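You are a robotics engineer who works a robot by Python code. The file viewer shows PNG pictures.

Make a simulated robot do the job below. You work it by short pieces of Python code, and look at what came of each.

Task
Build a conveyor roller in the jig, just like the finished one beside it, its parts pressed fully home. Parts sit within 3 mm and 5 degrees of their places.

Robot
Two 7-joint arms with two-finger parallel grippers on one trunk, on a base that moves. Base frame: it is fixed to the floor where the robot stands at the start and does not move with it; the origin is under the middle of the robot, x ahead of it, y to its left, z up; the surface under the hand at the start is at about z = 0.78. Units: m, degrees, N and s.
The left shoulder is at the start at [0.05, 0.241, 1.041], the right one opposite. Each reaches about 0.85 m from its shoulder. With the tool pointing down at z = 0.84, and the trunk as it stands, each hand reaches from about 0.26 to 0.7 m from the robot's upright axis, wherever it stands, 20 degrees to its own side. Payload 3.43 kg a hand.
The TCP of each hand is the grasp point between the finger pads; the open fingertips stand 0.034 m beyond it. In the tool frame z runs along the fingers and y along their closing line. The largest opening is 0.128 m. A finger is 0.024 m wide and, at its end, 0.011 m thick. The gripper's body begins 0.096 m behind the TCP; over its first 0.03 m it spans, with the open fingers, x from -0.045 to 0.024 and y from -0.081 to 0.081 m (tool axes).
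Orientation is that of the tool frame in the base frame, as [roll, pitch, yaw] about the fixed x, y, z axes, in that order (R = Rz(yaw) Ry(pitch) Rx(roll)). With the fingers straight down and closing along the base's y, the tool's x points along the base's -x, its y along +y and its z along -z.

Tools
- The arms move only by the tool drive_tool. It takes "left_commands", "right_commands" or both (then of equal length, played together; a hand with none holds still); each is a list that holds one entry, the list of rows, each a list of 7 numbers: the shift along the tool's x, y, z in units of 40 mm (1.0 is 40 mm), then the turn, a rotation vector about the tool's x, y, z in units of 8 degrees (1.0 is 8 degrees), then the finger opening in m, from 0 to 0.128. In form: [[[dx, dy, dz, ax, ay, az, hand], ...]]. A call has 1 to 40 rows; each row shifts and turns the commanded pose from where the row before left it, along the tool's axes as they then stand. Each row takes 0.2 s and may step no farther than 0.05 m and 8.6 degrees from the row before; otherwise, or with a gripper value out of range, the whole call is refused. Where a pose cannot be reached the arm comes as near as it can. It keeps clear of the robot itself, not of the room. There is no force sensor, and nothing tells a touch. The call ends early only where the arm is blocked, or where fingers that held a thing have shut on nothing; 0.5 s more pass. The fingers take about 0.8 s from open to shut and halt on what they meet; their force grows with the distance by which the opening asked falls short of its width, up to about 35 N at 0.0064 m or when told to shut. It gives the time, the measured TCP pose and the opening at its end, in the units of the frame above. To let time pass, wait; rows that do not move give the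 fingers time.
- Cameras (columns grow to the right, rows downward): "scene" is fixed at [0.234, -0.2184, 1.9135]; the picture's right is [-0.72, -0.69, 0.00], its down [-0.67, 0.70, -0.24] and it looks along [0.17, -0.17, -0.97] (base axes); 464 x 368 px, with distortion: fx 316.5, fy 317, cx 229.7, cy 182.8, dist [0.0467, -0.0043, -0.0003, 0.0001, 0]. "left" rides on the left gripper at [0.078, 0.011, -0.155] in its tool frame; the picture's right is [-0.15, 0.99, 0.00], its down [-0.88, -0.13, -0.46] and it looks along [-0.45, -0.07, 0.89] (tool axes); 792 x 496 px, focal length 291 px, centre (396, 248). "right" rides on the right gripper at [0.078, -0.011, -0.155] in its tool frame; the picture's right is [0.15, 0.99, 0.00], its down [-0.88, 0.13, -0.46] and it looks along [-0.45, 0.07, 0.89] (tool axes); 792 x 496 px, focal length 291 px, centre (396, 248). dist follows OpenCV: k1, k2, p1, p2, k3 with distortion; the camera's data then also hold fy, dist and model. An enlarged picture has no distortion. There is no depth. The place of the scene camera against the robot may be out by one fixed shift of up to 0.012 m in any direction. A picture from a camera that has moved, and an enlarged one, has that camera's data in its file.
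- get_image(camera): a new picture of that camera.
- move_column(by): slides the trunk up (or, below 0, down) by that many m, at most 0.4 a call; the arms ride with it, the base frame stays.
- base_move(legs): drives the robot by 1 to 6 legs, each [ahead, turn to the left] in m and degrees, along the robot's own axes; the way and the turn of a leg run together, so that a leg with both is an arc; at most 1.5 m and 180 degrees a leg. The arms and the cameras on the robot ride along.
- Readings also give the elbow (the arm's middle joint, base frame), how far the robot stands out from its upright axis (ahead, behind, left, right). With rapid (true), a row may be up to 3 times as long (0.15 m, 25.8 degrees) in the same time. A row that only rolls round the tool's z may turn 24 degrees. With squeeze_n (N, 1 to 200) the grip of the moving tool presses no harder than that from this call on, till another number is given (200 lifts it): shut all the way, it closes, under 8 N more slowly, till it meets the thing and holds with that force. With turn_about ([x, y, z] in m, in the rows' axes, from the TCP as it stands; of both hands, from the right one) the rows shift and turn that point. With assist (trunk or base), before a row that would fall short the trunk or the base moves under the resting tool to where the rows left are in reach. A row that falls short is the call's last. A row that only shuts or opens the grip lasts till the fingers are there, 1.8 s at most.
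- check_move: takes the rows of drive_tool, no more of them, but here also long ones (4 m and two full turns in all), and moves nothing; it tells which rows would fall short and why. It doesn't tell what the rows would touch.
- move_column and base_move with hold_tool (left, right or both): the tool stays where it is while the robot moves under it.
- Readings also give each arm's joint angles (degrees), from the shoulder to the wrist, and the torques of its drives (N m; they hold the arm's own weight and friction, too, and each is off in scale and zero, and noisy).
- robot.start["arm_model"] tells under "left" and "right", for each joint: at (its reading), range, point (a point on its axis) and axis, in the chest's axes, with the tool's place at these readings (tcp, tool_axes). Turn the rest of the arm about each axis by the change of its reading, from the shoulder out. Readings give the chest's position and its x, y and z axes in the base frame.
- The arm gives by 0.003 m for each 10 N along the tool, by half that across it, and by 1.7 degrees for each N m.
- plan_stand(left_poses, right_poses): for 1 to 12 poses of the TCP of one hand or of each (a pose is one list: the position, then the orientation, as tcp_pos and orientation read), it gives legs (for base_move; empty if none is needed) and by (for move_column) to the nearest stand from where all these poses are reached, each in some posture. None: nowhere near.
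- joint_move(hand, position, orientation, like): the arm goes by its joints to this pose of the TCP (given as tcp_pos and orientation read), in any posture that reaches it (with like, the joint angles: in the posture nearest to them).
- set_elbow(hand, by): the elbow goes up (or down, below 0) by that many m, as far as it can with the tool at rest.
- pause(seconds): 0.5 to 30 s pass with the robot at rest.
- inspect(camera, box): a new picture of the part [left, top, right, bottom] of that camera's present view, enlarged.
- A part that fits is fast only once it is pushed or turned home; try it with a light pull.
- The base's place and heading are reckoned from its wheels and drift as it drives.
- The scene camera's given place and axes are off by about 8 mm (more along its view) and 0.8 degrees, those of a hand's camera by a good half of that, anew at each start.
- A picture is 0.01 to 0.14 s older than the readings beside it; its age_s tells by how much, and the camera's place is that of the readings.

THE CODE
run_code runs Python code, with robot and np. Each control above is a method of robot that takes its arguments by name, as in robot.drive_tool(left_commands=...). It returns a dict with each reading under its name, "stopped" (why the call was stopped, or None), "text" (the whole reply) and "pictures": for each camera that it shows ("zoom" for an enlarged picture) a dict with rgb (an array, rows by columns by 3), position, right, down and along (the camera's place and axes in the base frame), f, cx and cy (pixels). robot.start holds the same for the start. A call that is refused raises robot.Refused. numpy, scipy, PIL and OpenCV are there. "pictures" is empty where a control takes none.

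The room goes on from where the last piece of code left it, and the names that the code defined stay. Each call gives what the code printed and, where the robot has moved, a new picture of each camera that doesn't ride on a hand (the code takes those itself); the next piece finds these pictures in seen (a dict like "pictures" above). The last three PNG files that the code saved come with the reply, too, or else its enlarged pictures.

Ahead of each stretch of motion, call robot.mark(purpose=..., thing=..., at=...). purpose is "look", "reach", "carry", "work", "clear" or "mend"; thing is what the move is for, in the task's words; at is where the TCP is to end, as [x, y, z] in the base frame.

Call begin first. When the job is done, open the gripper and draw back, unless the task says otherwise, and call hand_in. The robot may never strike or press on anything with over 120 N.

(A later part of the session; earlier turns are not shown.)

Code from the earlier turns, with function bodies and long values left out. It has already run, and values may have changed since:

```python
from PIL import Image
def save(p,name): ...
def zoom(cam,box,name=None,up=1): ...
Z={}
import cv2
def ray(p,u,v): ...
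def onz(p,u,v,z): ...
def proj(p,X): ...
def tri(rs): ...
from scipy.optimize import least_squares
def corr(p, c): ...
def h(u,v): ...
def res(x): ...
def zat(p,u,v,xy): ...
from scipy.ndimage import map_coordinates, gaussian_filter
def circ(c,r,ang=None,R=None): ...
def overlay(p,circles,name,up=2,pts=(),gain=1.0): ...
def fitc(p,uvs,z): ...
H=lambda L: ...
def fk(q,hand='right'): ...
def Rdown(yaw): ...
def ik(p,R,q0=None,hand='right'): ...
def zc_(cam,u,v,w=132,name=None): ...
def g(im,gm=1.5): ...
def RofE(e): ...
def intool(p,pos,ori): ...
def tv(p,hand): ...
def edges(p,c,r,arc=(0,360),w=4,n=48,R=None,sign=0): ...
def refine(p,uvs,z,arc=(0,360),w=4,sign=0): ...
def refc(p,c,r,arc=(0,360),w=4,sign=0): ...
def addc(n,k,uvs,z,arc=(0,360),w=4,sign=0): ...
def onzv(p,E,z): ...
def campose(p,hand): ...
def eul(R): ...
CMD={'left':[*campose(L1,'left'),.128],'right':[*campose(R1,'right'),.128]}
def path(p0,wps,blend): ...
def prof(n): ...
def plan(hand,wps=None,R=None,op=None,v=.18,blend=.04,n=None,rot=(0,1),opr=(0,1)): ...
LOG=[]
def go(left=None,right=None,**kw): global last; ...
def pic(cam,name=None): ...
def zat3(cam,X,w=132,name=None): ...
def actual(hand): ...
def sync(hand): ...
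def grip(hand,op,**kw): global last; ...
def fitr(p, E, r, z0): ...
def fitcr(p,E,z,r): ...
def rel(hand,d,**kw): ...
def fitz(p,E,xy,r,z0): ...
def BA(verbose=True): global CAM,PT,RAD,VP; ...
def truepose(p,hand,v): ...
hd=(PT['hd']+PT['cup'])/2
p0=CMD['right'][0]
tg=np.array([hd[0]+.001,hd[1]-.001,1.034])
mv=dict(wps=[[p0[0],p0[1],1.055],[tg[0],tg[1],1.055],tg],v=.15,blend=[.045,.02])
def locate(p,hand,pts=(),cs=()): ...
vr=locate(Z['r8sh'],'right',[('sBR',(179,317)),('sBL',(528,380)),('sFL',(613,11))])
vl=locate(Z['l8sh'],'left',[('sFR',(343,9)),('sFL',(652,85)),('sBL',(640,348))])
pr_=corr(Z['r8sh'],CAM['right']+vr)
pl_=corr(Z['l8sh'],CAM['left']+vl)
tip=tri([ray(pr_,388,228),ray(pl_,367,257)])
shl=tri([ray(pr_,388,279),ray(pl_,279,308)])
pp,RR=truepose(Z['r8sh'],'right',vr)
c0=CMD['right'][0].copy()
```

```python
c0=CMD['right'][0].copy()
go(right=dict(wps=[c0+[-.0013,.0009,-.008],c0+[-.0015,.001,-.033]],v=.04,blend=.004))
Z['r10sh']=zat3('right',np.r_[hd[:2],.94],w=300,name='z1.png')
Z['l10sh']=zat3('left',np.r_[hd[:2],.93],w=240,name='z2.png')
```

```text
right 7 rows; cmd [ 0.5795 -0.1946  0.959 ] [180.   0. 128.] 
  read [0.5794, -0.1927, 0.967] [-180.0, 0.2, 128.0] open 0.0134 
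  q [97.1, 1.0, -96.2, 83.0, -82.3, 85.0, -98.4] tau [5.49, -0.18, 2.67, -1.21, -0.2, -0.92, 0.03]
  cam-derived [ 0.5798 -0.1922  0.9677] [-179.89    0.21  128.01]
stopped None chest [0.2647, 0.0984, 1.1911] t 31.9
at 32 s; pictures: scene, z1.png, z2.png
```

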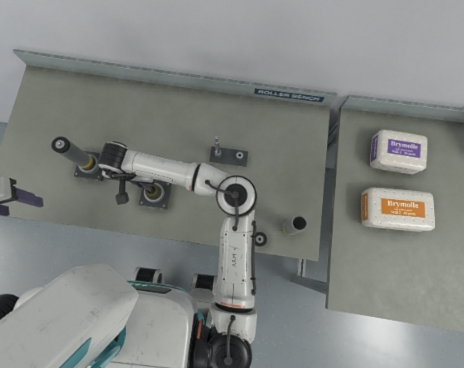

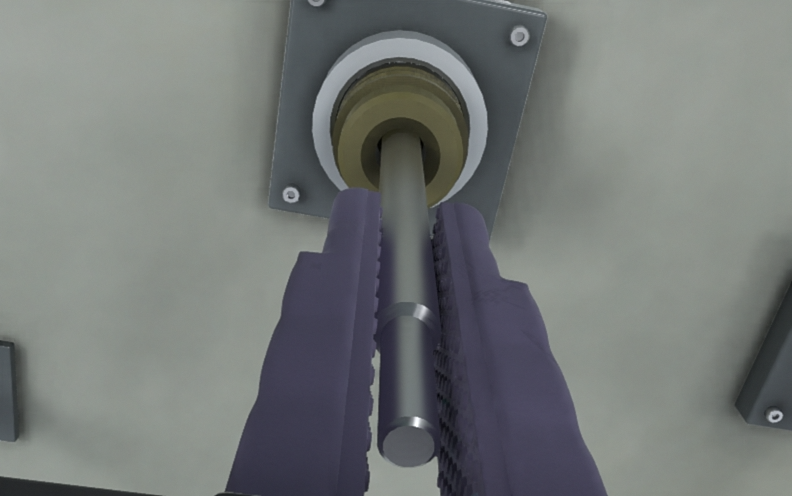

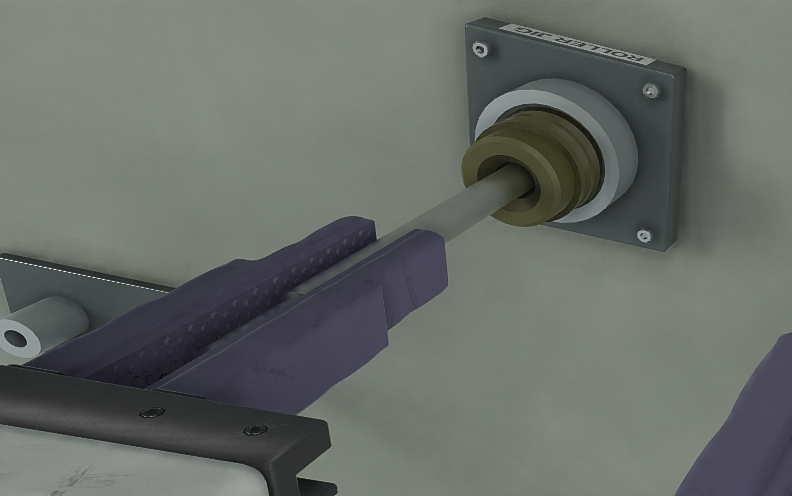

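```python
def force(hand,a,b):
    q=a[hand+'_joint angles']; p,R,pts=fk(q,hand); J=np.array([np.r_[np.cross(ax,p-o),ax] for o,ax in pts])
    dt=np.array(a[hand+'_joint torques'])-np.array(b[hand+'_joint torques'])
    w=np.linalg.lstsq(J,dt,rcond=None)[0]; A=np.array(a['chest axes']).T; return A@w[:3],A@w[3:]
print(force('right',LOG[-1],LOG[-3]))
v7=locate(Z['r7sh'],'right',[('FL',(669,68)),('BR',(312,145)),('pS',(596,143)),('tS',(748,333))])
v10=locate(Z['r10sh'],'right',[('sFL',(520,36)),('sBR',(290,195)),('qBR',(775,415))])
p7,R7=truepose(Z['r7sh'],'right',v7); p10,R10=truepose(Z['r10sh'],'right',v10); print(p7,p10)
t7=onz(corr(Z['r7sh'],CAM['right']+v7),404,417,PT['tL'][2]); o7=R7.T@(t7-p7); print(t7,o7)
X=p10+R10@o7; print('top if no slip',X,proj(corr(Z['r10sh'],CAM['right']+v10),X),'seen',(408,447))
print('sample',PT['qtip'])
```

```text
(array([ 10.181 ,   4.1153, -15.9991]), array([-1.8079,  1.8959, -0.1123]))
right view [-0.0001 -0.0011 -0.0018  0.001  -0.     -0.0005] 6.14
right view [-0.0007 -0.001  -0.      0.0003 -0.0002  0.0002] 1.71
[ 0.4596 -0.503   0.9558] [ 0.5786 -0.1921  0.9672]
[ 0.4586 -0.5019  1.0102] [ 0.0016 -0.0001 -0.0543]
top if no slip [ 0.5775 -0.1906  1.0215] [409.2762 446.028 ] seen (408, 447)
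sample [ 0.8215 -0.1016  1.019 ]
at 32 s; pictures: none, as the robot has not moved
```

```python
rel('right',[0,-.0005,-.006],v=.02)
Z['r11sh']=zoom('right',[254,128,554,316],'z1.png') if False else zat3('right',np.r_[hd[:2],.94],w=300,name='z1.png')
print(force('right',LOG[-1],LOG[-4]))
def track(pa,uv,pb,hand,half=14,srch=30):
    # find the patch round uv of picture a in picture b (same zoom scale)
    u0=(uv[0]-pa['cx'])/pa['f']*pb['f']+pb['cx']; v0=(uv[1]-pa['cy'])/pa['f']*pb['f']+pb['cy']
    t=cv2.getRectSubPix(pa['rgb'],(2*half+1,2*half+1),(float(uv[0]),float(uv[1])))
    w=cv2.getRectSubPix(pb['rgb'],(2*(half+srch)+1,)*2,(float(u0),float(v0)))
    m=cv2.matchTemplate(w,t,cv2.TM_CCOEFF_NORMED); j,i=np.unravel_index(m[1:-1,1:-1].argmax(),(m.shape[0]-2,m.shape[1]-2)); j+=1;i+=1
    dx=.5*(m[j,i-1]-m[j,i+1])/(m[j,i-1]-2*m[j,i]+m[j,i+1]); dy=.5*(m[j-1,i]-m[j+1,i])/(m[j-1,i]-2*m[j,i]+m[j+1,i])
    return (u0+i+dx-srch,v0+j+dy-srch)
pts=[(n,track(Z['r10sh'],uv,Z['r11sh'],'right')) for n,uv in [('sFL',(520,36)),('sBR',(290,195)),('qBR',(775,415))]]
v11=locate(Z['r11sh'],'right',pts); p11,R11=truepose(Z['r11sh'],'right',v11); X=p11+R11@o7
print(pts,p11,X,proj(corr(Z['r11sh'],CAM['right']+v11),X),track(Z['r10sh'],(408,447),Z['r11sh'],'right',half=30))
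```

```text
right 2 rows; cmd [ 0.5795 -0.1951  0.953 ] [180.   0. 128.] 
  read [0.5799, -0.1926, 0.967] [-179.9, 0.1, 128.0] open 0.0134 
  q [97.0, 0.7, -96.2, 82.4, -82.2, 85.1, -98.7] tau [2.27, -1.2, -1.32, -0.96, -0.66, -1.67, 0.14]
  cam-derived [ 0.5789 -0.1922  0.9681] [-179.65    0.04  128.01]
stopped None chest [0.2638, 0.1001, 1.1917] t 32.5
(array([ 12.2427,   5.1308, -28.1534]), array([-2.6955,  1.6306, -0.2714]))
right view [ 0.0005 -0.0001  0.0002 -0.0001  0.0002  0.0004] 1.65
[('sFL', (np.float64(516.7709246456623), np.float64(35.981305081397295))), ('sBR', (np.float64(286.89355089068414), np.float64(194.96496481448412))), ('qBR', (np.float64(772.4607844680547), np.float64(415.5084714591503)))] [ 0.5793 -0.1918  0.9678] [ 0.5785 -0.1904  1.0222] [406.5921 446.0429] (np.float64(405.6474822342396), np.float64(447.13178481161594))
at 33 s; pictures: scene, z1.png
```

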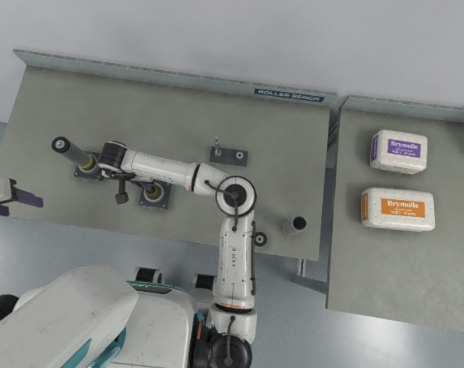

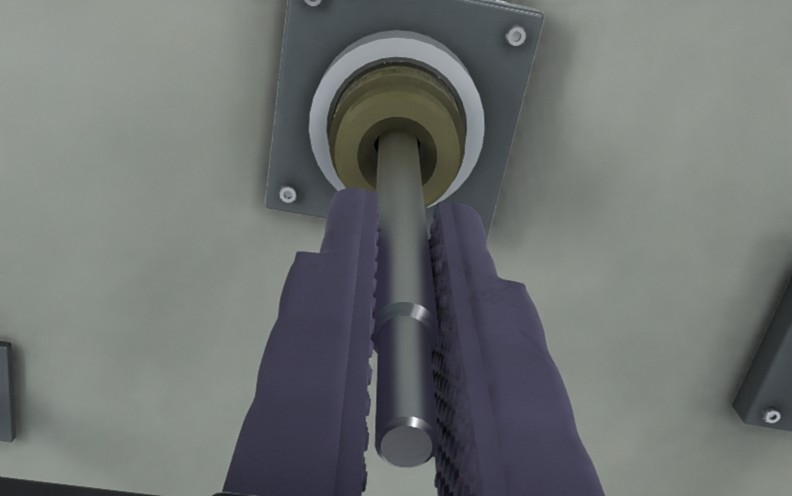

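```python
tb=PT['tubet']
robot.mark(purpose='clear',thing='long shaft',at=[.578,-.193,1.08])
rel('right',[-.0003,.0005,.013],op=.045,n=3,opr=(0.3,0.31))
c0=CMD['right'][0].copy()
mv=dict(wps=[[c0[0],c0[1],1.115],[tb[0],tb[1],1.06],[tb[0],tb[1],.99]],R=Rdown(-62),op=.08,blend=[.05,.05],rot=(.2,.95))
go(right=mv,check=True)
assert last['right_opening']>.035
robot.mark(purpose='reach',thing='tube',at=[float(tb[0]),float(tb[1]),.905])
go(right=mv)
Z['r12tb']=zat3('right',np.r_[tb[:2],.88],w=230,name='z1.png')
Z['l12sh']=zat3('left',np.r_[hd[:2],.95],w=260,name='z2.png')
Z['s12']=zat3('scene',np.r_[hd[:2],.9],w=76,name='z3.png')
```

```text
right 3 rows; cmd [ 0.5792 -0.1946  0.966 ] [180.   0. 128.] 
  read [0.5794, -0.1926, 0.9667] [179.8, 0.0, 128.0] open 0.0456 
  q [97.0, 1.3, -96.1, 83.4, -82.3, 84.7, -98.3] tau [9.46, 2.21, 7.23, -1.18, 0.08, -0.25, 0.04]
  cam-derived [ 0.5795 -0.1927  0.9682] [179.71   0.02 128.04]
stopped None chest [0.2667, 0.0987, 1.191] t 33.7
every row is in reach
right 22 rows; cmd [ 0.1515 -0.443   0.99  ] [180.   0. 118.] 
  read [0.1497, -0.4376, 0.9891] [179.8, 0.0, 118.2] open 0.0784 
  q [94.5, 88.1, -87.9, 116.8, -86.7, 95.7, -141.0] tau [4.04, 0.26, 6.85, -0.66, -0.02, -0.26, 0.01]
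  cam-derived [ 0.1518 -0.4384  0.9908] [179.81  -0.03 118.23]
stopped None chest [0.2654, 0.0981, 1.1923] t 38.8
at 39 s; pictures: scene, z1.png, z2.png, z3.png
```

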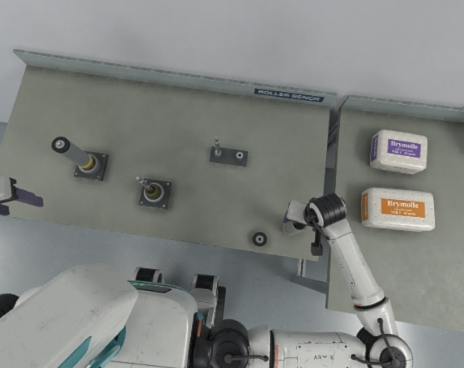

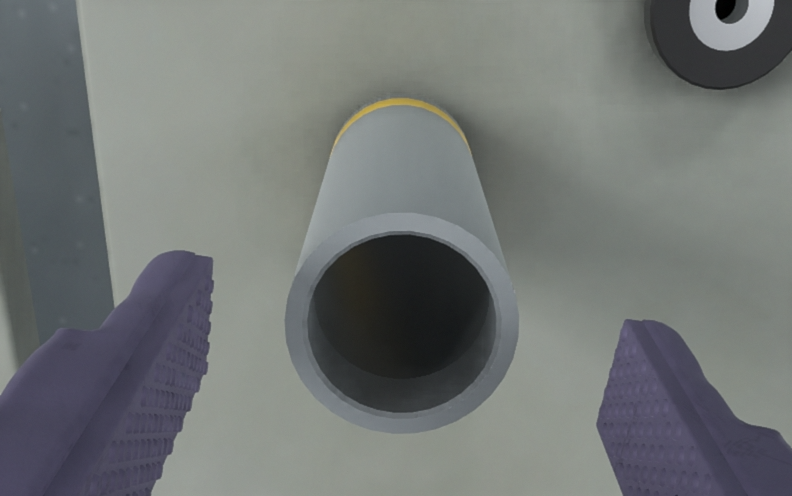

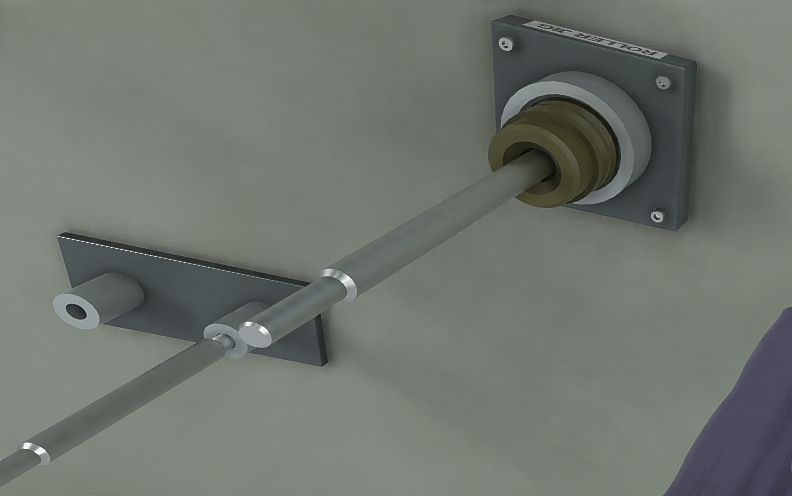

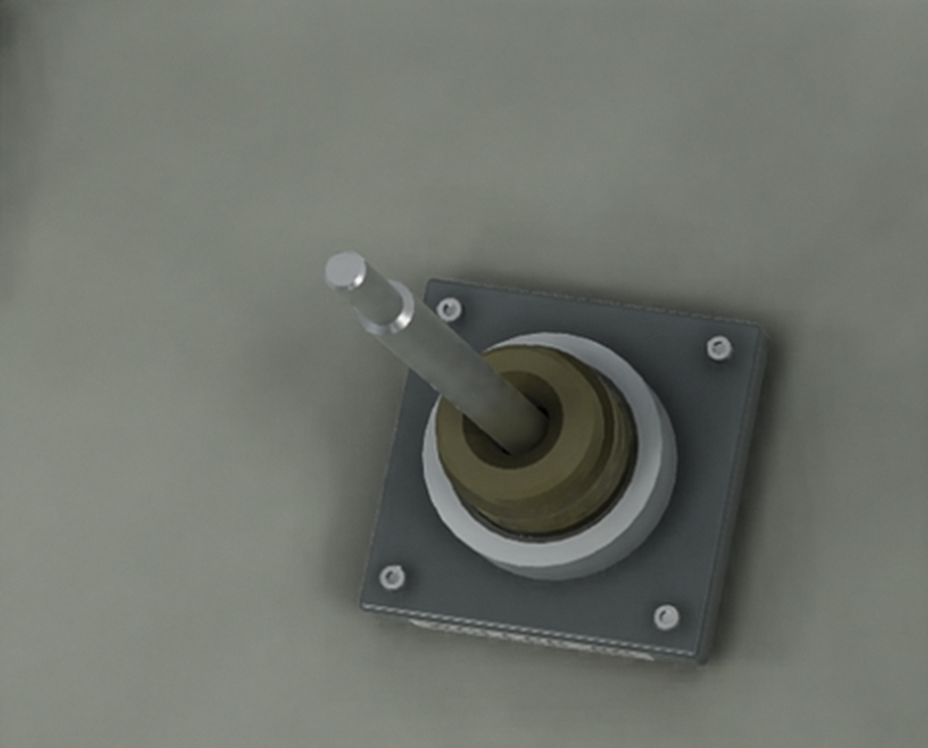

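```python
vl=locate(Z['l12sh'],'left',[('sFR',(505,44)),('sFL',(662,83)),('sBL',(656,216)),('pL',(76,311)),('shS',(34,454))])
pl_=corr(Z['l12sh'],CAM['left']+vl); ps_=corr(Z['s12'],CAM['scene'])
print('tip',tri([ray(pl_,252,335),ray(ps_,*h(344,269))]),'shoulder',tri([ray(pl_,339,285),ray(ps_,*h(387,307))]))
print(proj(ps_,PT['sFR'])*2+.5)
p=corr(Z['r12tb'],CAM['right']); pp,RR=campose(Z['r12tb'],'right')
E=refine(p,[(285,320),(402,212),(519,322),(402,434)],.938); ct=fitr(p,E,.025,.938); print(ct,fitc(p,E,.9377),pp)
print('cap',onz(p,731,7,.7996),PT['capb'])
```

```text
left view [ 0.0007  0.0004 -0.     -0.0002 -0.0002  0.0001] 1.62
tip (array([ 0.5786, -0.193 ,  1.0194]), [0.0002592385961040003, 0.00025923859610393755]) shoulder (array([ 0.5791, -0.1932,  0.9813]), [3.789462154440144e-05, 3.78946215444548e-05])
[666.3485 616.5551]
(array([ 0.1524, -0.4425,  0.938 ]), np.float64(0.024999999999999734), np.float64(3.485474996382945e-05)) (array([ 0.1525, -0.4426,  0.9377]), np.float64(0.025042865148575448), np.float64(3.4914512125251296e-05)) [ 0.1518 -0.4384  0.9908]
cap [ 0.2022 -0.3376  0.7996] [ 0.2008 -0.3379  0.7996]
at 39 s; pictures: none, as the robot has not moved
```

```python
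CMD['right'][0]=pp+[0,-.0008,0]
go(right=dict(wps=[[.1524,-.4425,.965],[.1524,-.4425,.90]],op=.068,v=.13,blend=.015))
grip('right',0)
Z['r13tb']=zat3('right',np.r_[tb[:2],.90],w=330,name='z1.png')
```

```text
right 6 rows; cmd [ 0.1524 -0.4425  0.9   ] [180.   0. 118.] 
  read [0.1512, -0.4441, 0.9001] [179.8, -0.2, 117.9] open 0.0674 
  q [83.8, 87.0, -94.3, 114.9, -94.5, 80.7, -141.3] tau [4.7, 2.63, 7.01, -0.22, 0.11, -0.12, 0.06]
  cam-derived [ 0.1511 -0.4448  0.8991] [179.76  -0.16 117.88]
stopped None chest [0.2654, 0.0981, 1.1923] t 40.7
opening 0.0487 None [0.1512, -0.4442, 0.9002] [ 0.151  -0.4448  0.8992]
at 42 s; pictures: scene, z1.png
```

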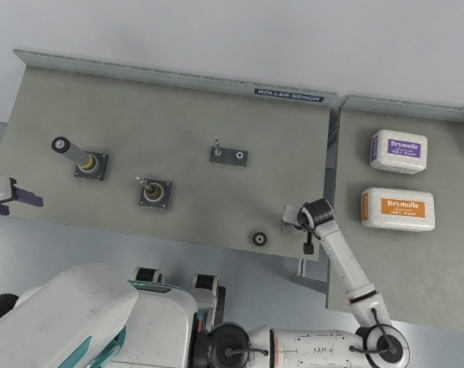

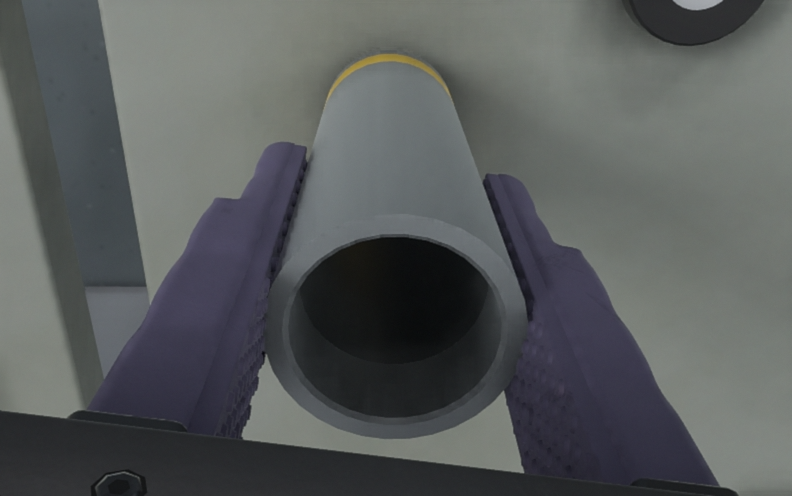

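```python
p=corr(Z['r13tb'],CAM['right']); pp,RR=campose(Z['r13tb'],'right')
E=refine(p,[(268,325),(396,214),(527,330),(396,439)],.938); ct=fitr(p,E,.025,.938); ot=RR.T@(ct[0]-pp); print(ct,ot)
E=refc(p,ct[0]-[0,0,.138],.025,arc=(60,175),w=3); cb=fitcr(p,E,ct[0][2]-.138,.025); ob=RR.T@(cb[0]-pp); print(cb,ob)
CMD['right'][0]=pp; Rt=Rdown(-52); d=Rt@ot; tg=np.r_[hd[:2]-d[:2],1.155]
mv=dict(wps=[[pp[0],pp[1],1.0],[.44,-.275,1.175],[tg[0],tg[1],1.175],tg],R=Rt,v=.18,blend=[.07,.06,.015],rot=(.15,.85))
go(right=mv,check=True)
```

```text
(array([ 0.1506, -0.4443,  0.9367]), np.float64(0.024999999999996404), np.float64(4.163118735496816e-05)) [ 0.0007  0.0001 -0.0376]
(array([ 0.1509, -0.4442,  0.7987]), np.float64(4.776982015247577e-05)) [ 0.0003 -0.0001  0.1004]
every row is in reach
at 42 s; pictures: scene
```

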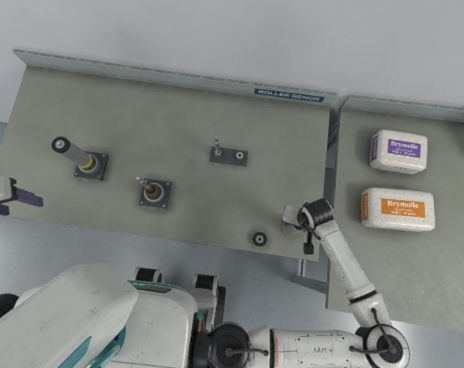

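```python
robot.mark(purpose='carry',thing='tube',at=[float(tg[0]),float(tg[1]),.96])
go(right=mv)
Z['r14']=zat3('right',np.r_[hd[:2],1.08],w=400,name='z1.png')
Z['l14']=zat3('left',np.r_[hd[:2],.98],w=300,name='z2.png')
```

```text
right 21 rows; cmd [ 0.5787 -0.1937  1.155 ] [180.   0. 128.] 
  read [0.5786, -0.1944, 1.1534] [179.8, 0.1, 127.8] open 0.0487 
  q [116.9, -1.2, -88.4, 70.6, -64.8, 99.3, -105.2] tau [8.74, 3.98, 6.58, -2.41, 0.06, -0.23, 0.05]
  cam-derived [ 0.5784 -0.1935  1.1543] [179.76   0.07 127.89]
stopped None chest [0.2646, 0.0984, 1.1921] t 46.4
at 46 s; pictures: scene, z1.png, z2.png
```

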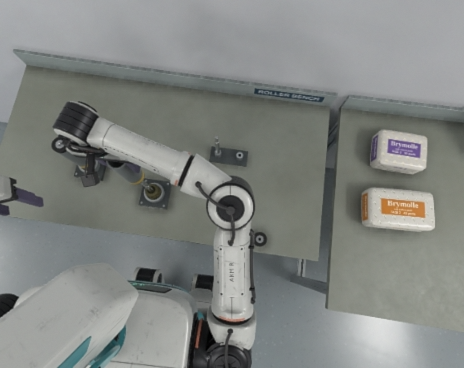

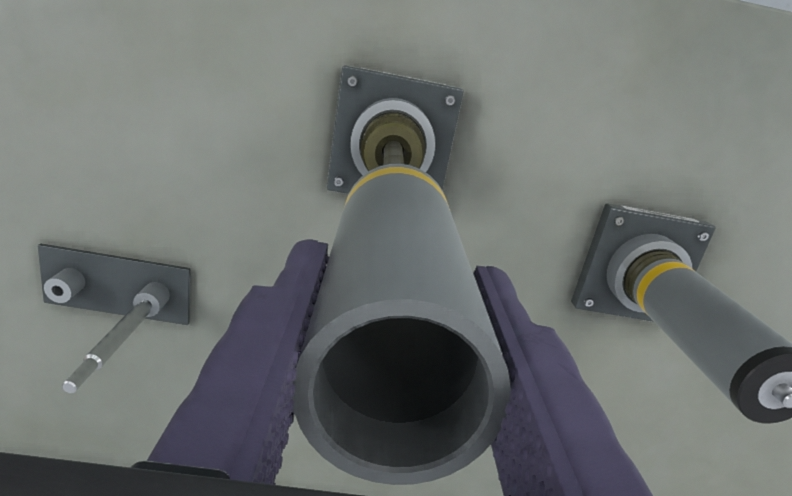

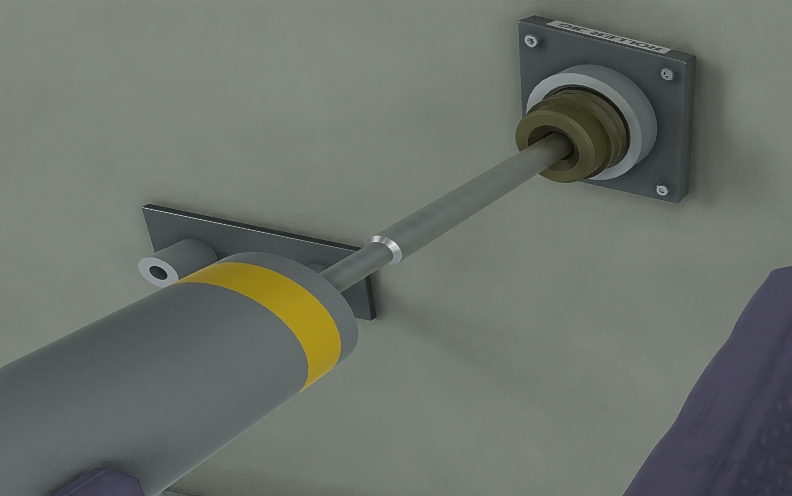

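```python
rel('right',[0,0,-.1735],v=.13)
Z['r15']=zat3('right',np.r_[hd[:2],.85],w=165,name='z1.png')
Z['l15']=zat3('left',np.r_[hd[:2],.85],name='z2.png')
Z['r15b']=zat3('right',np.r_[hd[:2],.97],w=330,name='z3.png')
```

```text
right 9 rows; cmd [ 0.5787 -0.1937  0.9815] [180.   0. 128.] 
  read [0.5796, -0.1935, 0.9817] [179.8, 0.1, 127.8] open 0.0487 
  q [102.6, 0.8, -100.0, 83.2, -76.3, 81.8, -99.1] tau [9.14, 1.68, 7.1, -1.66, 0.03, -0.25, 0.13]
  cam-derived [ 0.5786 -0.1936  0.983 ] [179.79   0.03 127.84]
stopped None chest [0.266, 0.0988, 1.1914] t 48.6
at 49 s; pictures: scene, z1.png, z2.png, z3.png
```

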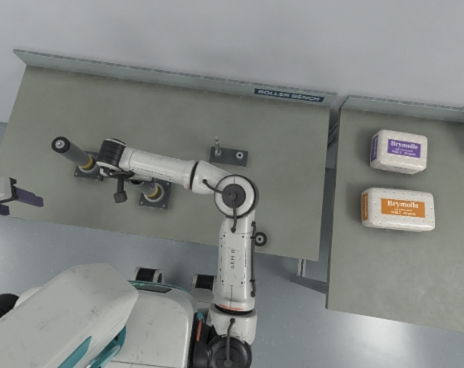

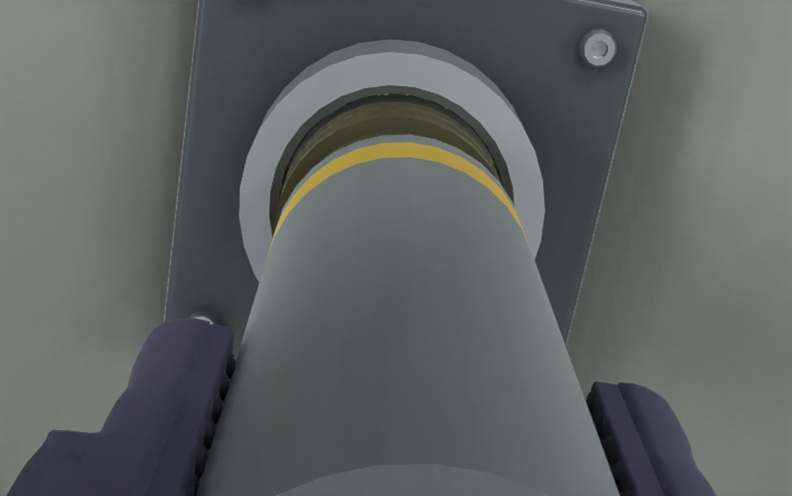

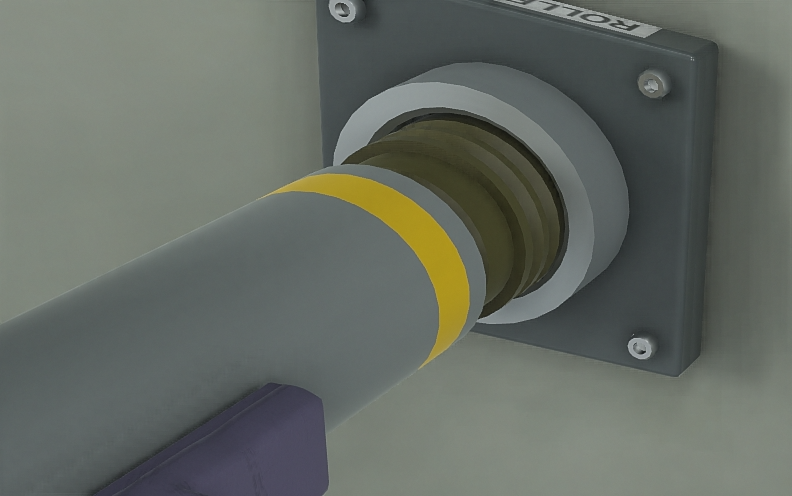

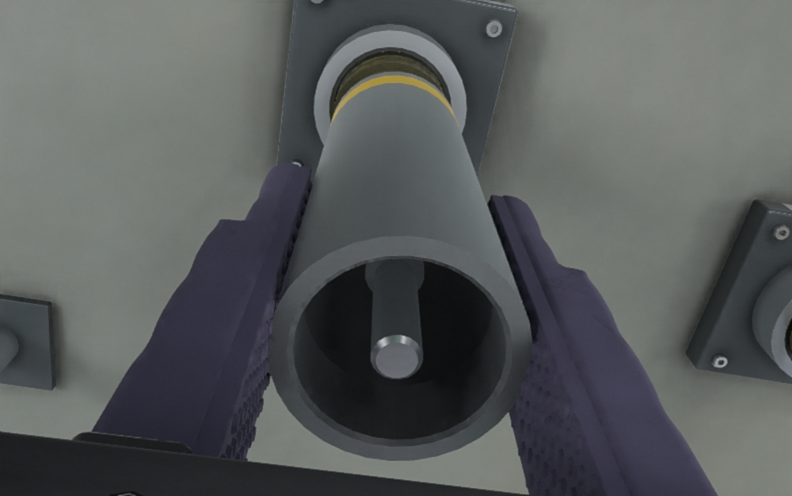

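```python
def fit3(views,r,c0):
    def f(c): return np.concatenate([np.linalg.norm(onzv(p,E,c[2]+dz)[:,:2]-c[:2],axis=1)-r for p,E,dz in views])*1000
    s=least_squares(f,np.array(c0,float),loss='soft_l1',f_scale=.15,x_scale=.001); return s.x,round(np.std(s.fun),3)
p=corr(Z['r15'],CAM['right']); Ec=refine(p,[(239,205),(280,100),(392,53),(500,103),(544,200)],.8176,arc=(30,225))
vr=locate(Z['r15'],'right',[('sFL',(599,49))],[('cup',Ec)])
vl=locate(Z['l15'],'left',[('sFR',(342,9)),('sFL',(651,85)),('sBL',(639,348))])
pr_=corr(Z['r15'],CAM['right']+vr); pl_=corr(Z['l15'],CAM['left']+vl)
Er=refine(pr_,[(290,213),(340,170),(400,157),(460,173),(510,218)],.882,arc=(65,190))
El=refine(pl_,[(290,191),(340,196),(400,235),(436,290),(436,340)],.882,arc=(5,150))
band,sd=fit3([(pr_,Er,0),(pl_,El,0)],.0251,[.578,-.193,.882]); print('band top',band,sd)
Eh=refine(pl_,[(370,153),(420,157),(480,195),(514,255),(505,298)],.838,arc=(5,150),w=3)
print('head shoulder',fitcr(pl_,Eh,.8377,.025),fitc(pl_,Eh,.8377))
pp,RR=truepose(Z['r15'],'right',vr); print(pp,pp+RR@ob,pp+RR@ot)
overlay(pl_,[(band,.025),(band-[0,0,.022],.025),(np.r_[PT['cup'][:2],.8377],.025)],'z1.png',up=1.5,gain=1.5)
overlay(pr_,[(band,.025),(band-[0,0,.022],.025),(np.r_[PT['cup'][:2],.8377],.025)],'z2.png',up=1.5,gain=1.5)
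```

```text
right view [ 0.0008 -0.0004  0.      0.0001  0.0002  0.0001] 0.89
left view [ 0.0002  0.0003  0.0001 -0.0001  0.0002 -0.0002] 0.33
band top [ 0.5791 -0.1925  0.8818] 0.076
head shoulder (array([ 0.579 , -0.198 ,  0.8377]), np.float64(0.00035148985196964064)) (array([ 0.579 , -0.1975,  0.8377]), np.float64(0.024591967019869394), np.float64(0.0003412278216281944))
[ 0.5789 -0.1927  0.9828] [ 0.579  -0.1923  0.8823] [ 0.5784 -0.1922  1.0203]
at 49 s; pictures: z1.png, z2.png
```

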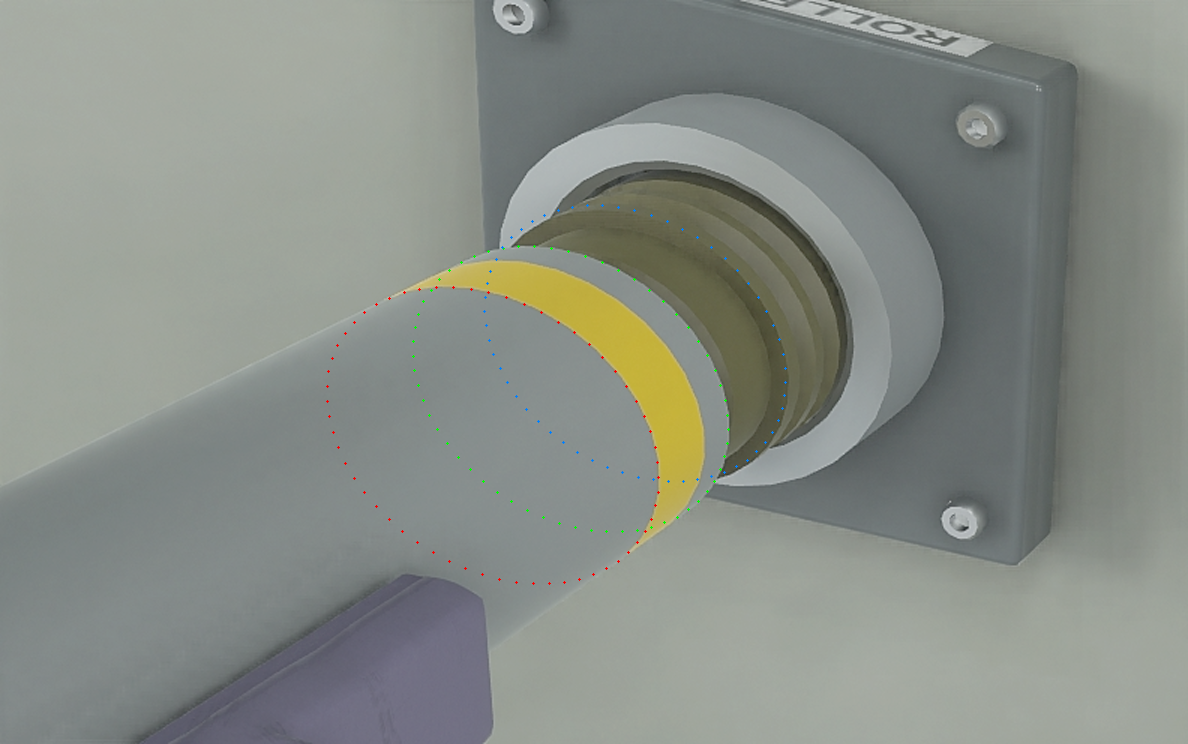

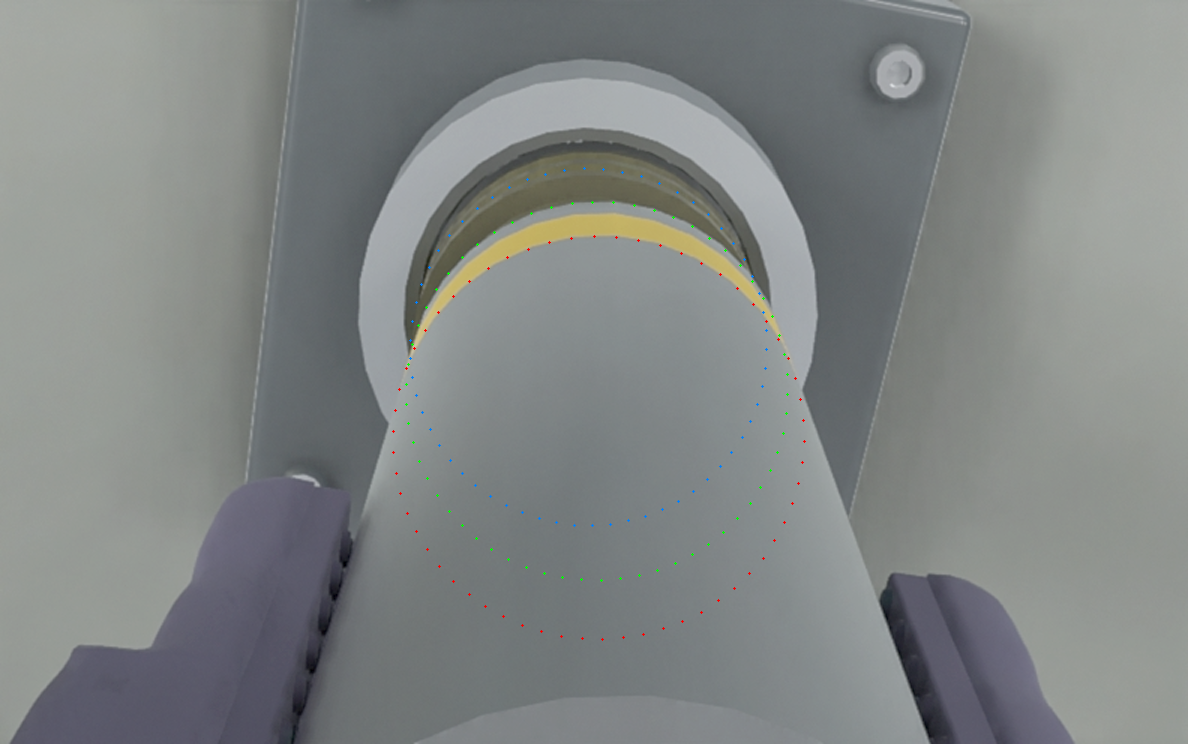

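```python
FREE=LOG[-1]; c0=CMD['right'][0].copy()
robot.mark(purpose='work',thing='tube',at=[.5785,-.1934,.9605])
go(right=dict(wps=[c0+[-.0007,-.001,-.006],c0+[-.0009,-.0013,-.029]],v=.03,blend=.003))
print(force('right',LOG[-1],FREE))
def tube_meas(tag,zg):
    a=Z['l'+tag]=zat3('left',np.r_[hd[:2],.85],name='z2.png'); b=Z['r'+tag]=zat3('right',np.r_[hd[:2],.97],w=330,name='z3.png')
    vl=locate(a,'left',[(n,track(Z['l15'],uv,a,'left')) for n,uv in [('sFL',(651,85)),('sBL',(639,348))]])
    pl_=corr(a,CAM['left']+vl)
    # yellow band's extent along the line that faces the camera
    d=pl_['position'][:2]-hd[:2]; d/=np.linalg.norm(d); zs=np.arange(.83,.90,.0001)
    uv=proj(pl_,np.c_[np.tile(np.array([.5785,-.1933])+.025*d,(len(zs),1)),zs])
    im=a['rgb'].astype(float); y=map_coordinates(im[:,:,0]-im[:,:,2],[uv[:,1],uv[:,0]],order=1)>60
    print('band z',zs[y].min(),zs[y].max(),'-> bottom',zs[y].max()-.022)
tube_meas('16',.86)
```

```text
right 8 rows; cmd [ 0.5778 -0.195   0.9525] [180.   0. 128.] 
  read [0.5786, -0.1937, 0.9594] [179.9, 0.0, 127.8] open 0.0487 
  q [100.9, 0.4, -102.4, 82.8, -77.2, 79.4, -99.4] tau [5.31, 0.41, 2.23, -1.13, -0.3, -0.63, 0.03]
  cam-derived [ 0.5797 -0.1948  0.9598] [179.89  -0.04 127.71]
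stopped None chest [0.2649, 0.0999, 1.191] t 50.3
(array([  2.3254,   0.2023, -13.7094]), array([-0.8725,  0.2058, -0.007 ]))
left view [ 0.0004 -0.0006  0.0002  0.0004  0.0004 -0.    ] 1.18
band z 0.8458999999999982 0.8598999999999967 -> bottom 0.8378999999999966
at 50 s; pictures: scene, z2.png, z3.png
```

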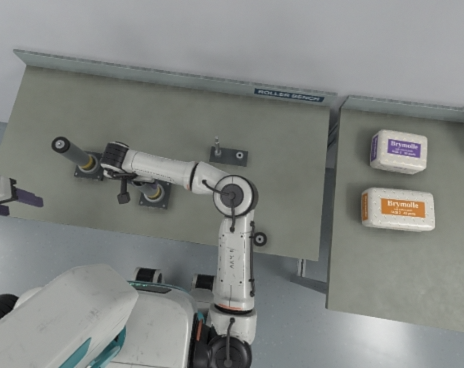

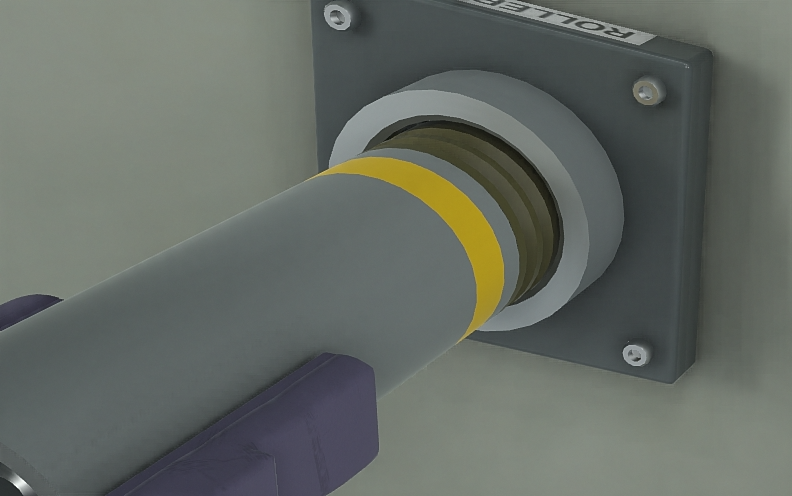

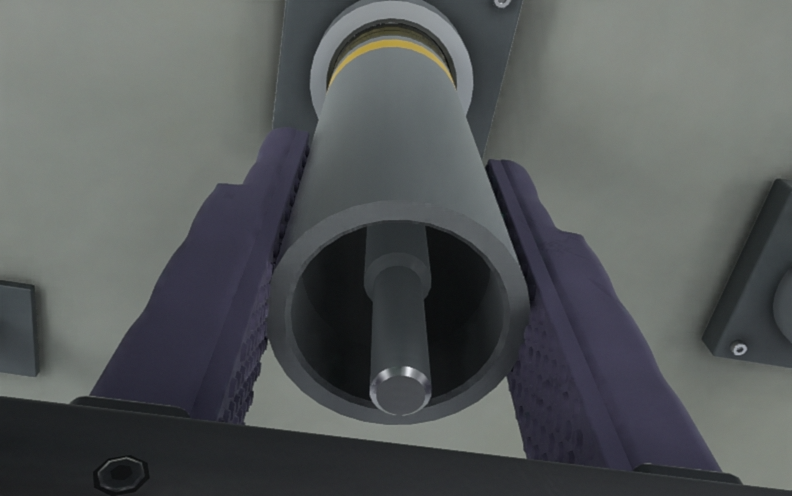

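```python
rel('right',[0,0,-.007],v=.02); print(force('right',LOG[-1],FREE)); tube_meas('17',.86)
rel('right',[0,0,.0165],v=.03); print(force('right',LOG[-1],FREE)); tube_meas('18',.86)
Image.fromarray(g(np.hstack([Z['l17']['rgb'][40:380,280:700],Z['l18']['rgb'][40:380,280:700]]))).resize((1680,680),Image.LANCZOS).save('z1.png')
```

```text
right 2 rows; cmd [ 0.5778 -0.195   0.9455] [180.   0. 128.] 
  read [0.5785, -0.1937, 0.9594] [179.9, 0.0, 127.7] open 0.0487 
  q [100.8, 0.4, -102.4, 82.6, -77.2, 79.4, -99.6] tau [1.64, -0.57, -2.61, -0.55, -0.67, -0.9, 0.04]
  cam-derived [ 0.5797 -0.1949  0.9598] [179.85  -0.03 127.71]
stopped None chest [0.2648, 0.0991, 1.1922] t 50.9
(array([  3.2732,   0.3562, -26.9254]), array([-1.808 ,  0.1483, -0.1205]))
left view [ 0.0007  0.0006  0.0005 -0.0003  0.0005 -0.0002] 0.83
band z 0.8459999999999982 0.8600999999999966 -> bottom 0.8380999999999966
right 6 rows; cmd [ 0.5778 -0.195   0.962 ] [180.   0. 128.] 
  read [0.5785, -0.1938, 0.9615] [179.7, 0.0, 127.8] open 0.0487 
  q [101.1, 0.8, -102.1, 83.4, -77.3, 79.4, -99.2] tau [10.17, 2.48, 7.73, -2.01, -0.22, -0.04, -0.01]
  cam-derived [ 0.579  -0.1951  0.9621] [179.75  -0.05 127.82]
stopped None chest [0.2669, 0.0991, 1.1909] t 52.4
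(array([-0.6931, -1.5992,  2.6703]), array([ 0.1936, -0.1094,  0.1579]))
left view [ 0.0006 -0.0003  0.0003  0.0002  0.0004  0.    ] 0.47
band z 0.847799999999998 0.8617999999999965 -> bottom 0.8397999999999964
at 52 s; pictures: scene, z2.png, z3.png, z1.png
```

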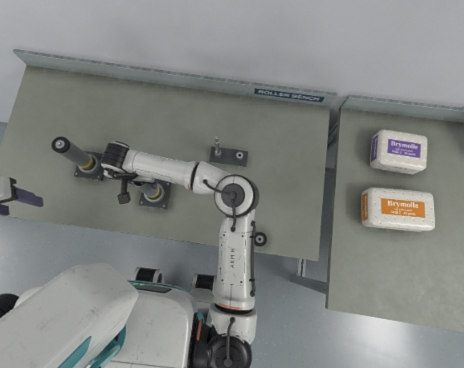

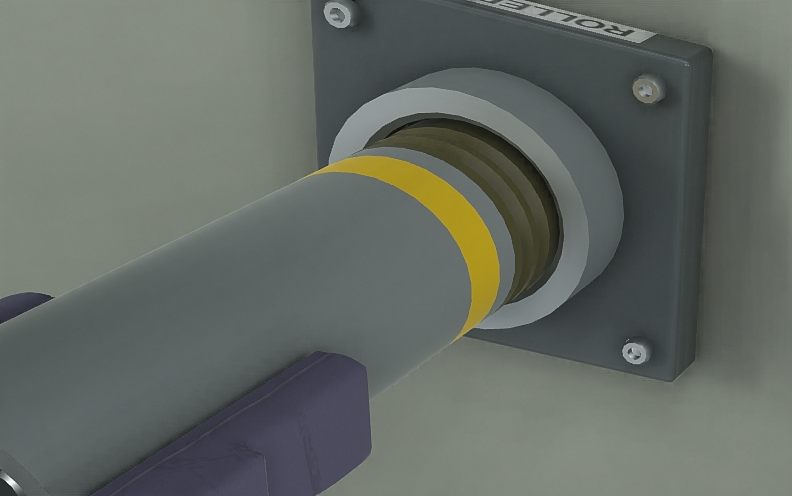

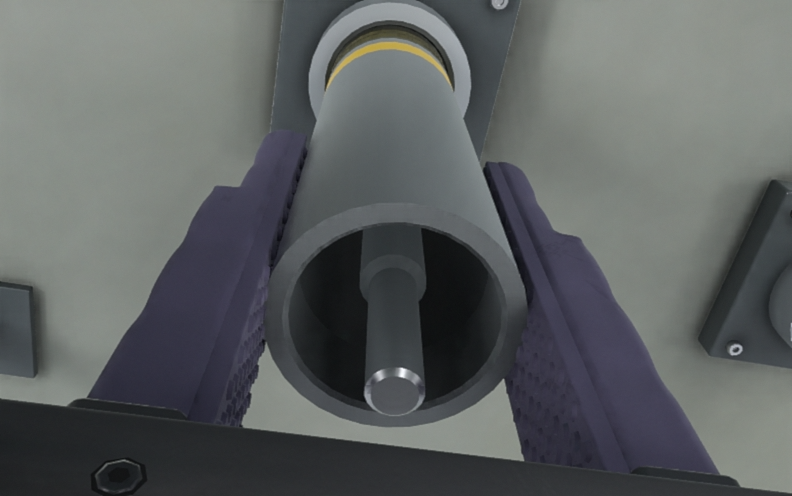

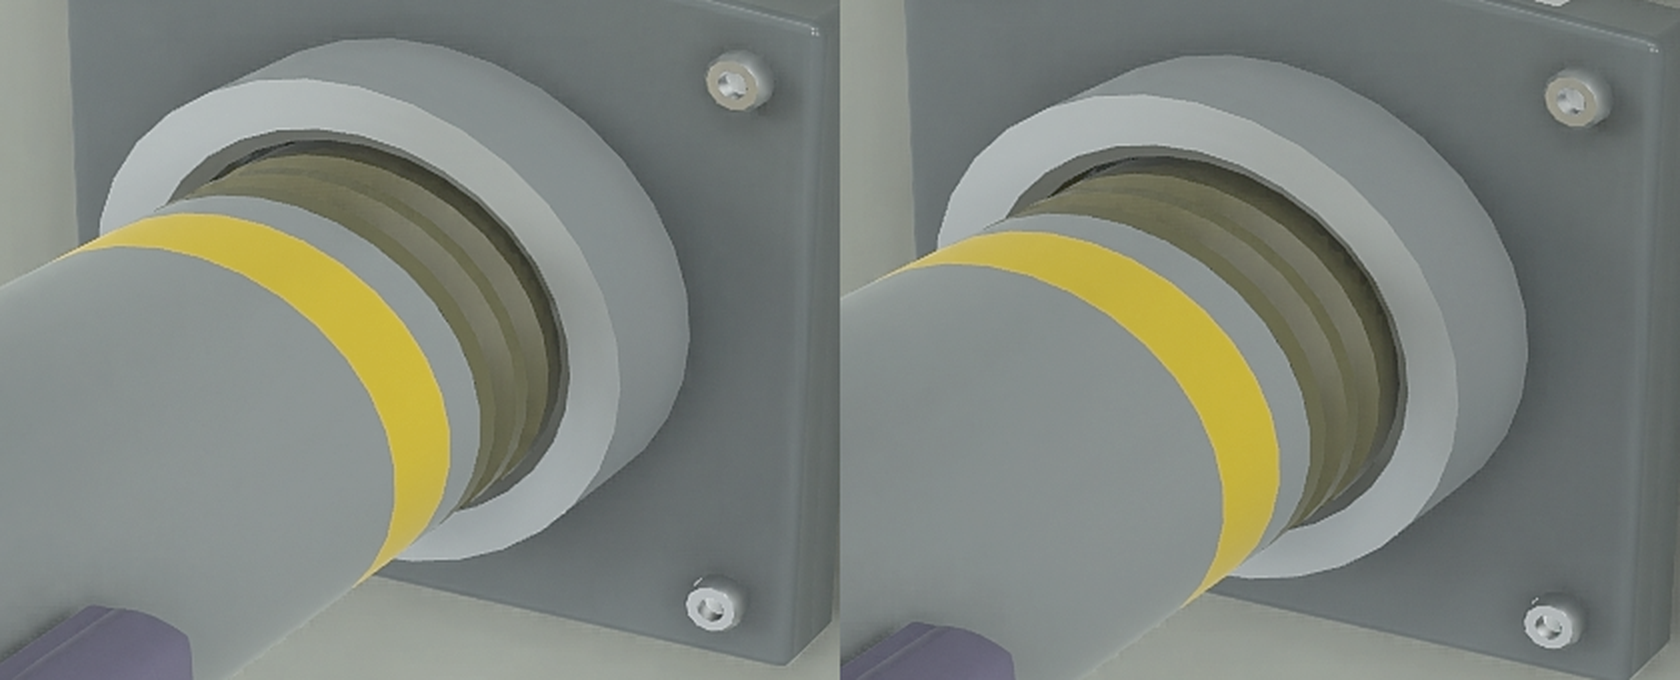

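```python
rel('right',[0,.0003,-.0045],v=.02)
robot.mark(purpose='clear',thing='tube',at=[.578,-.193,1.08])
grip('right',.08)
assert last['right_opening']>.07
cp=np.array([.2014,-.3378,.7996]); c0=CMD['right'][0].copy()
mv=dict(wps=[[c0[0],c0[1],1.115],[.40,-.27,1.06],[cp[0],cp[1],.94],[cp[0],cp[1],.862]],R=Rdown(-56),op=.075,blend=[.05,.08,.05],rot=(.2,.95))
go(right=mv,check=True)
robot.mark(purpose='reach',thing='end cap',at=[float(cp[0]),float(cp[1]),.8246])
go(right=mv)
Z['r19']=zat3('right',cp,w=165,name='z1.png')
Z['l19']=zat3('left',np.r_[hd[:2],.95],w=260,name='z2.png')
Z['s19']=zat3('scene',np.r_[hd[:2],.9],w=76,name='z3.png')
```

```text
right 2 rows; cmd [ 0.5778 -0.1947  0.9575] [180.   0. 128.] 
  read [0.5791, -0.1962, 0.9597] [179.8, -0.2, 127.8] open 0.0487 
  q [100.9, 0.5, -102.2, 82.9, -77.2, 79.5, -99.5] tau [8.65, 1.86, 6.13, -1.77, -0.48, -0.23, 0.04]
  cam-derived [ 0.5795 -0.1952  0.9602] [179.93  -0.2  127.77]
stopped None chest [0.2666, 0.0994, 1.1912] t 53.1
opening 0.0804 None [0.5783, -0.196, 0.9588] [ 0.5794 -0.1948  0.9588]
every row is in reach
right 21 rows; cmd [ 0.2014 -0.3378  0.862 ] [180.   0. 124.] 
  read [0.2015, -0.3376, 0.86] [179.9, -0.1, 123.7] open 0.0746 
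  q [91.2, 80.1, -113.2, 132.6, -105.0, 73.8, -120.7] tau [4.01, 0.7, 5.21, 0.22, 0.07, -0.29, 0.03]
  cam-derived [ 0.2027 -0.3375  0.86  ] [179.79  -0.14 123.74]
stopped None chest [0.2669, 0.0991, 1.1908] t 58.4
at 58 s; pictures: scene, z1.png, z2.png, z3.png
```

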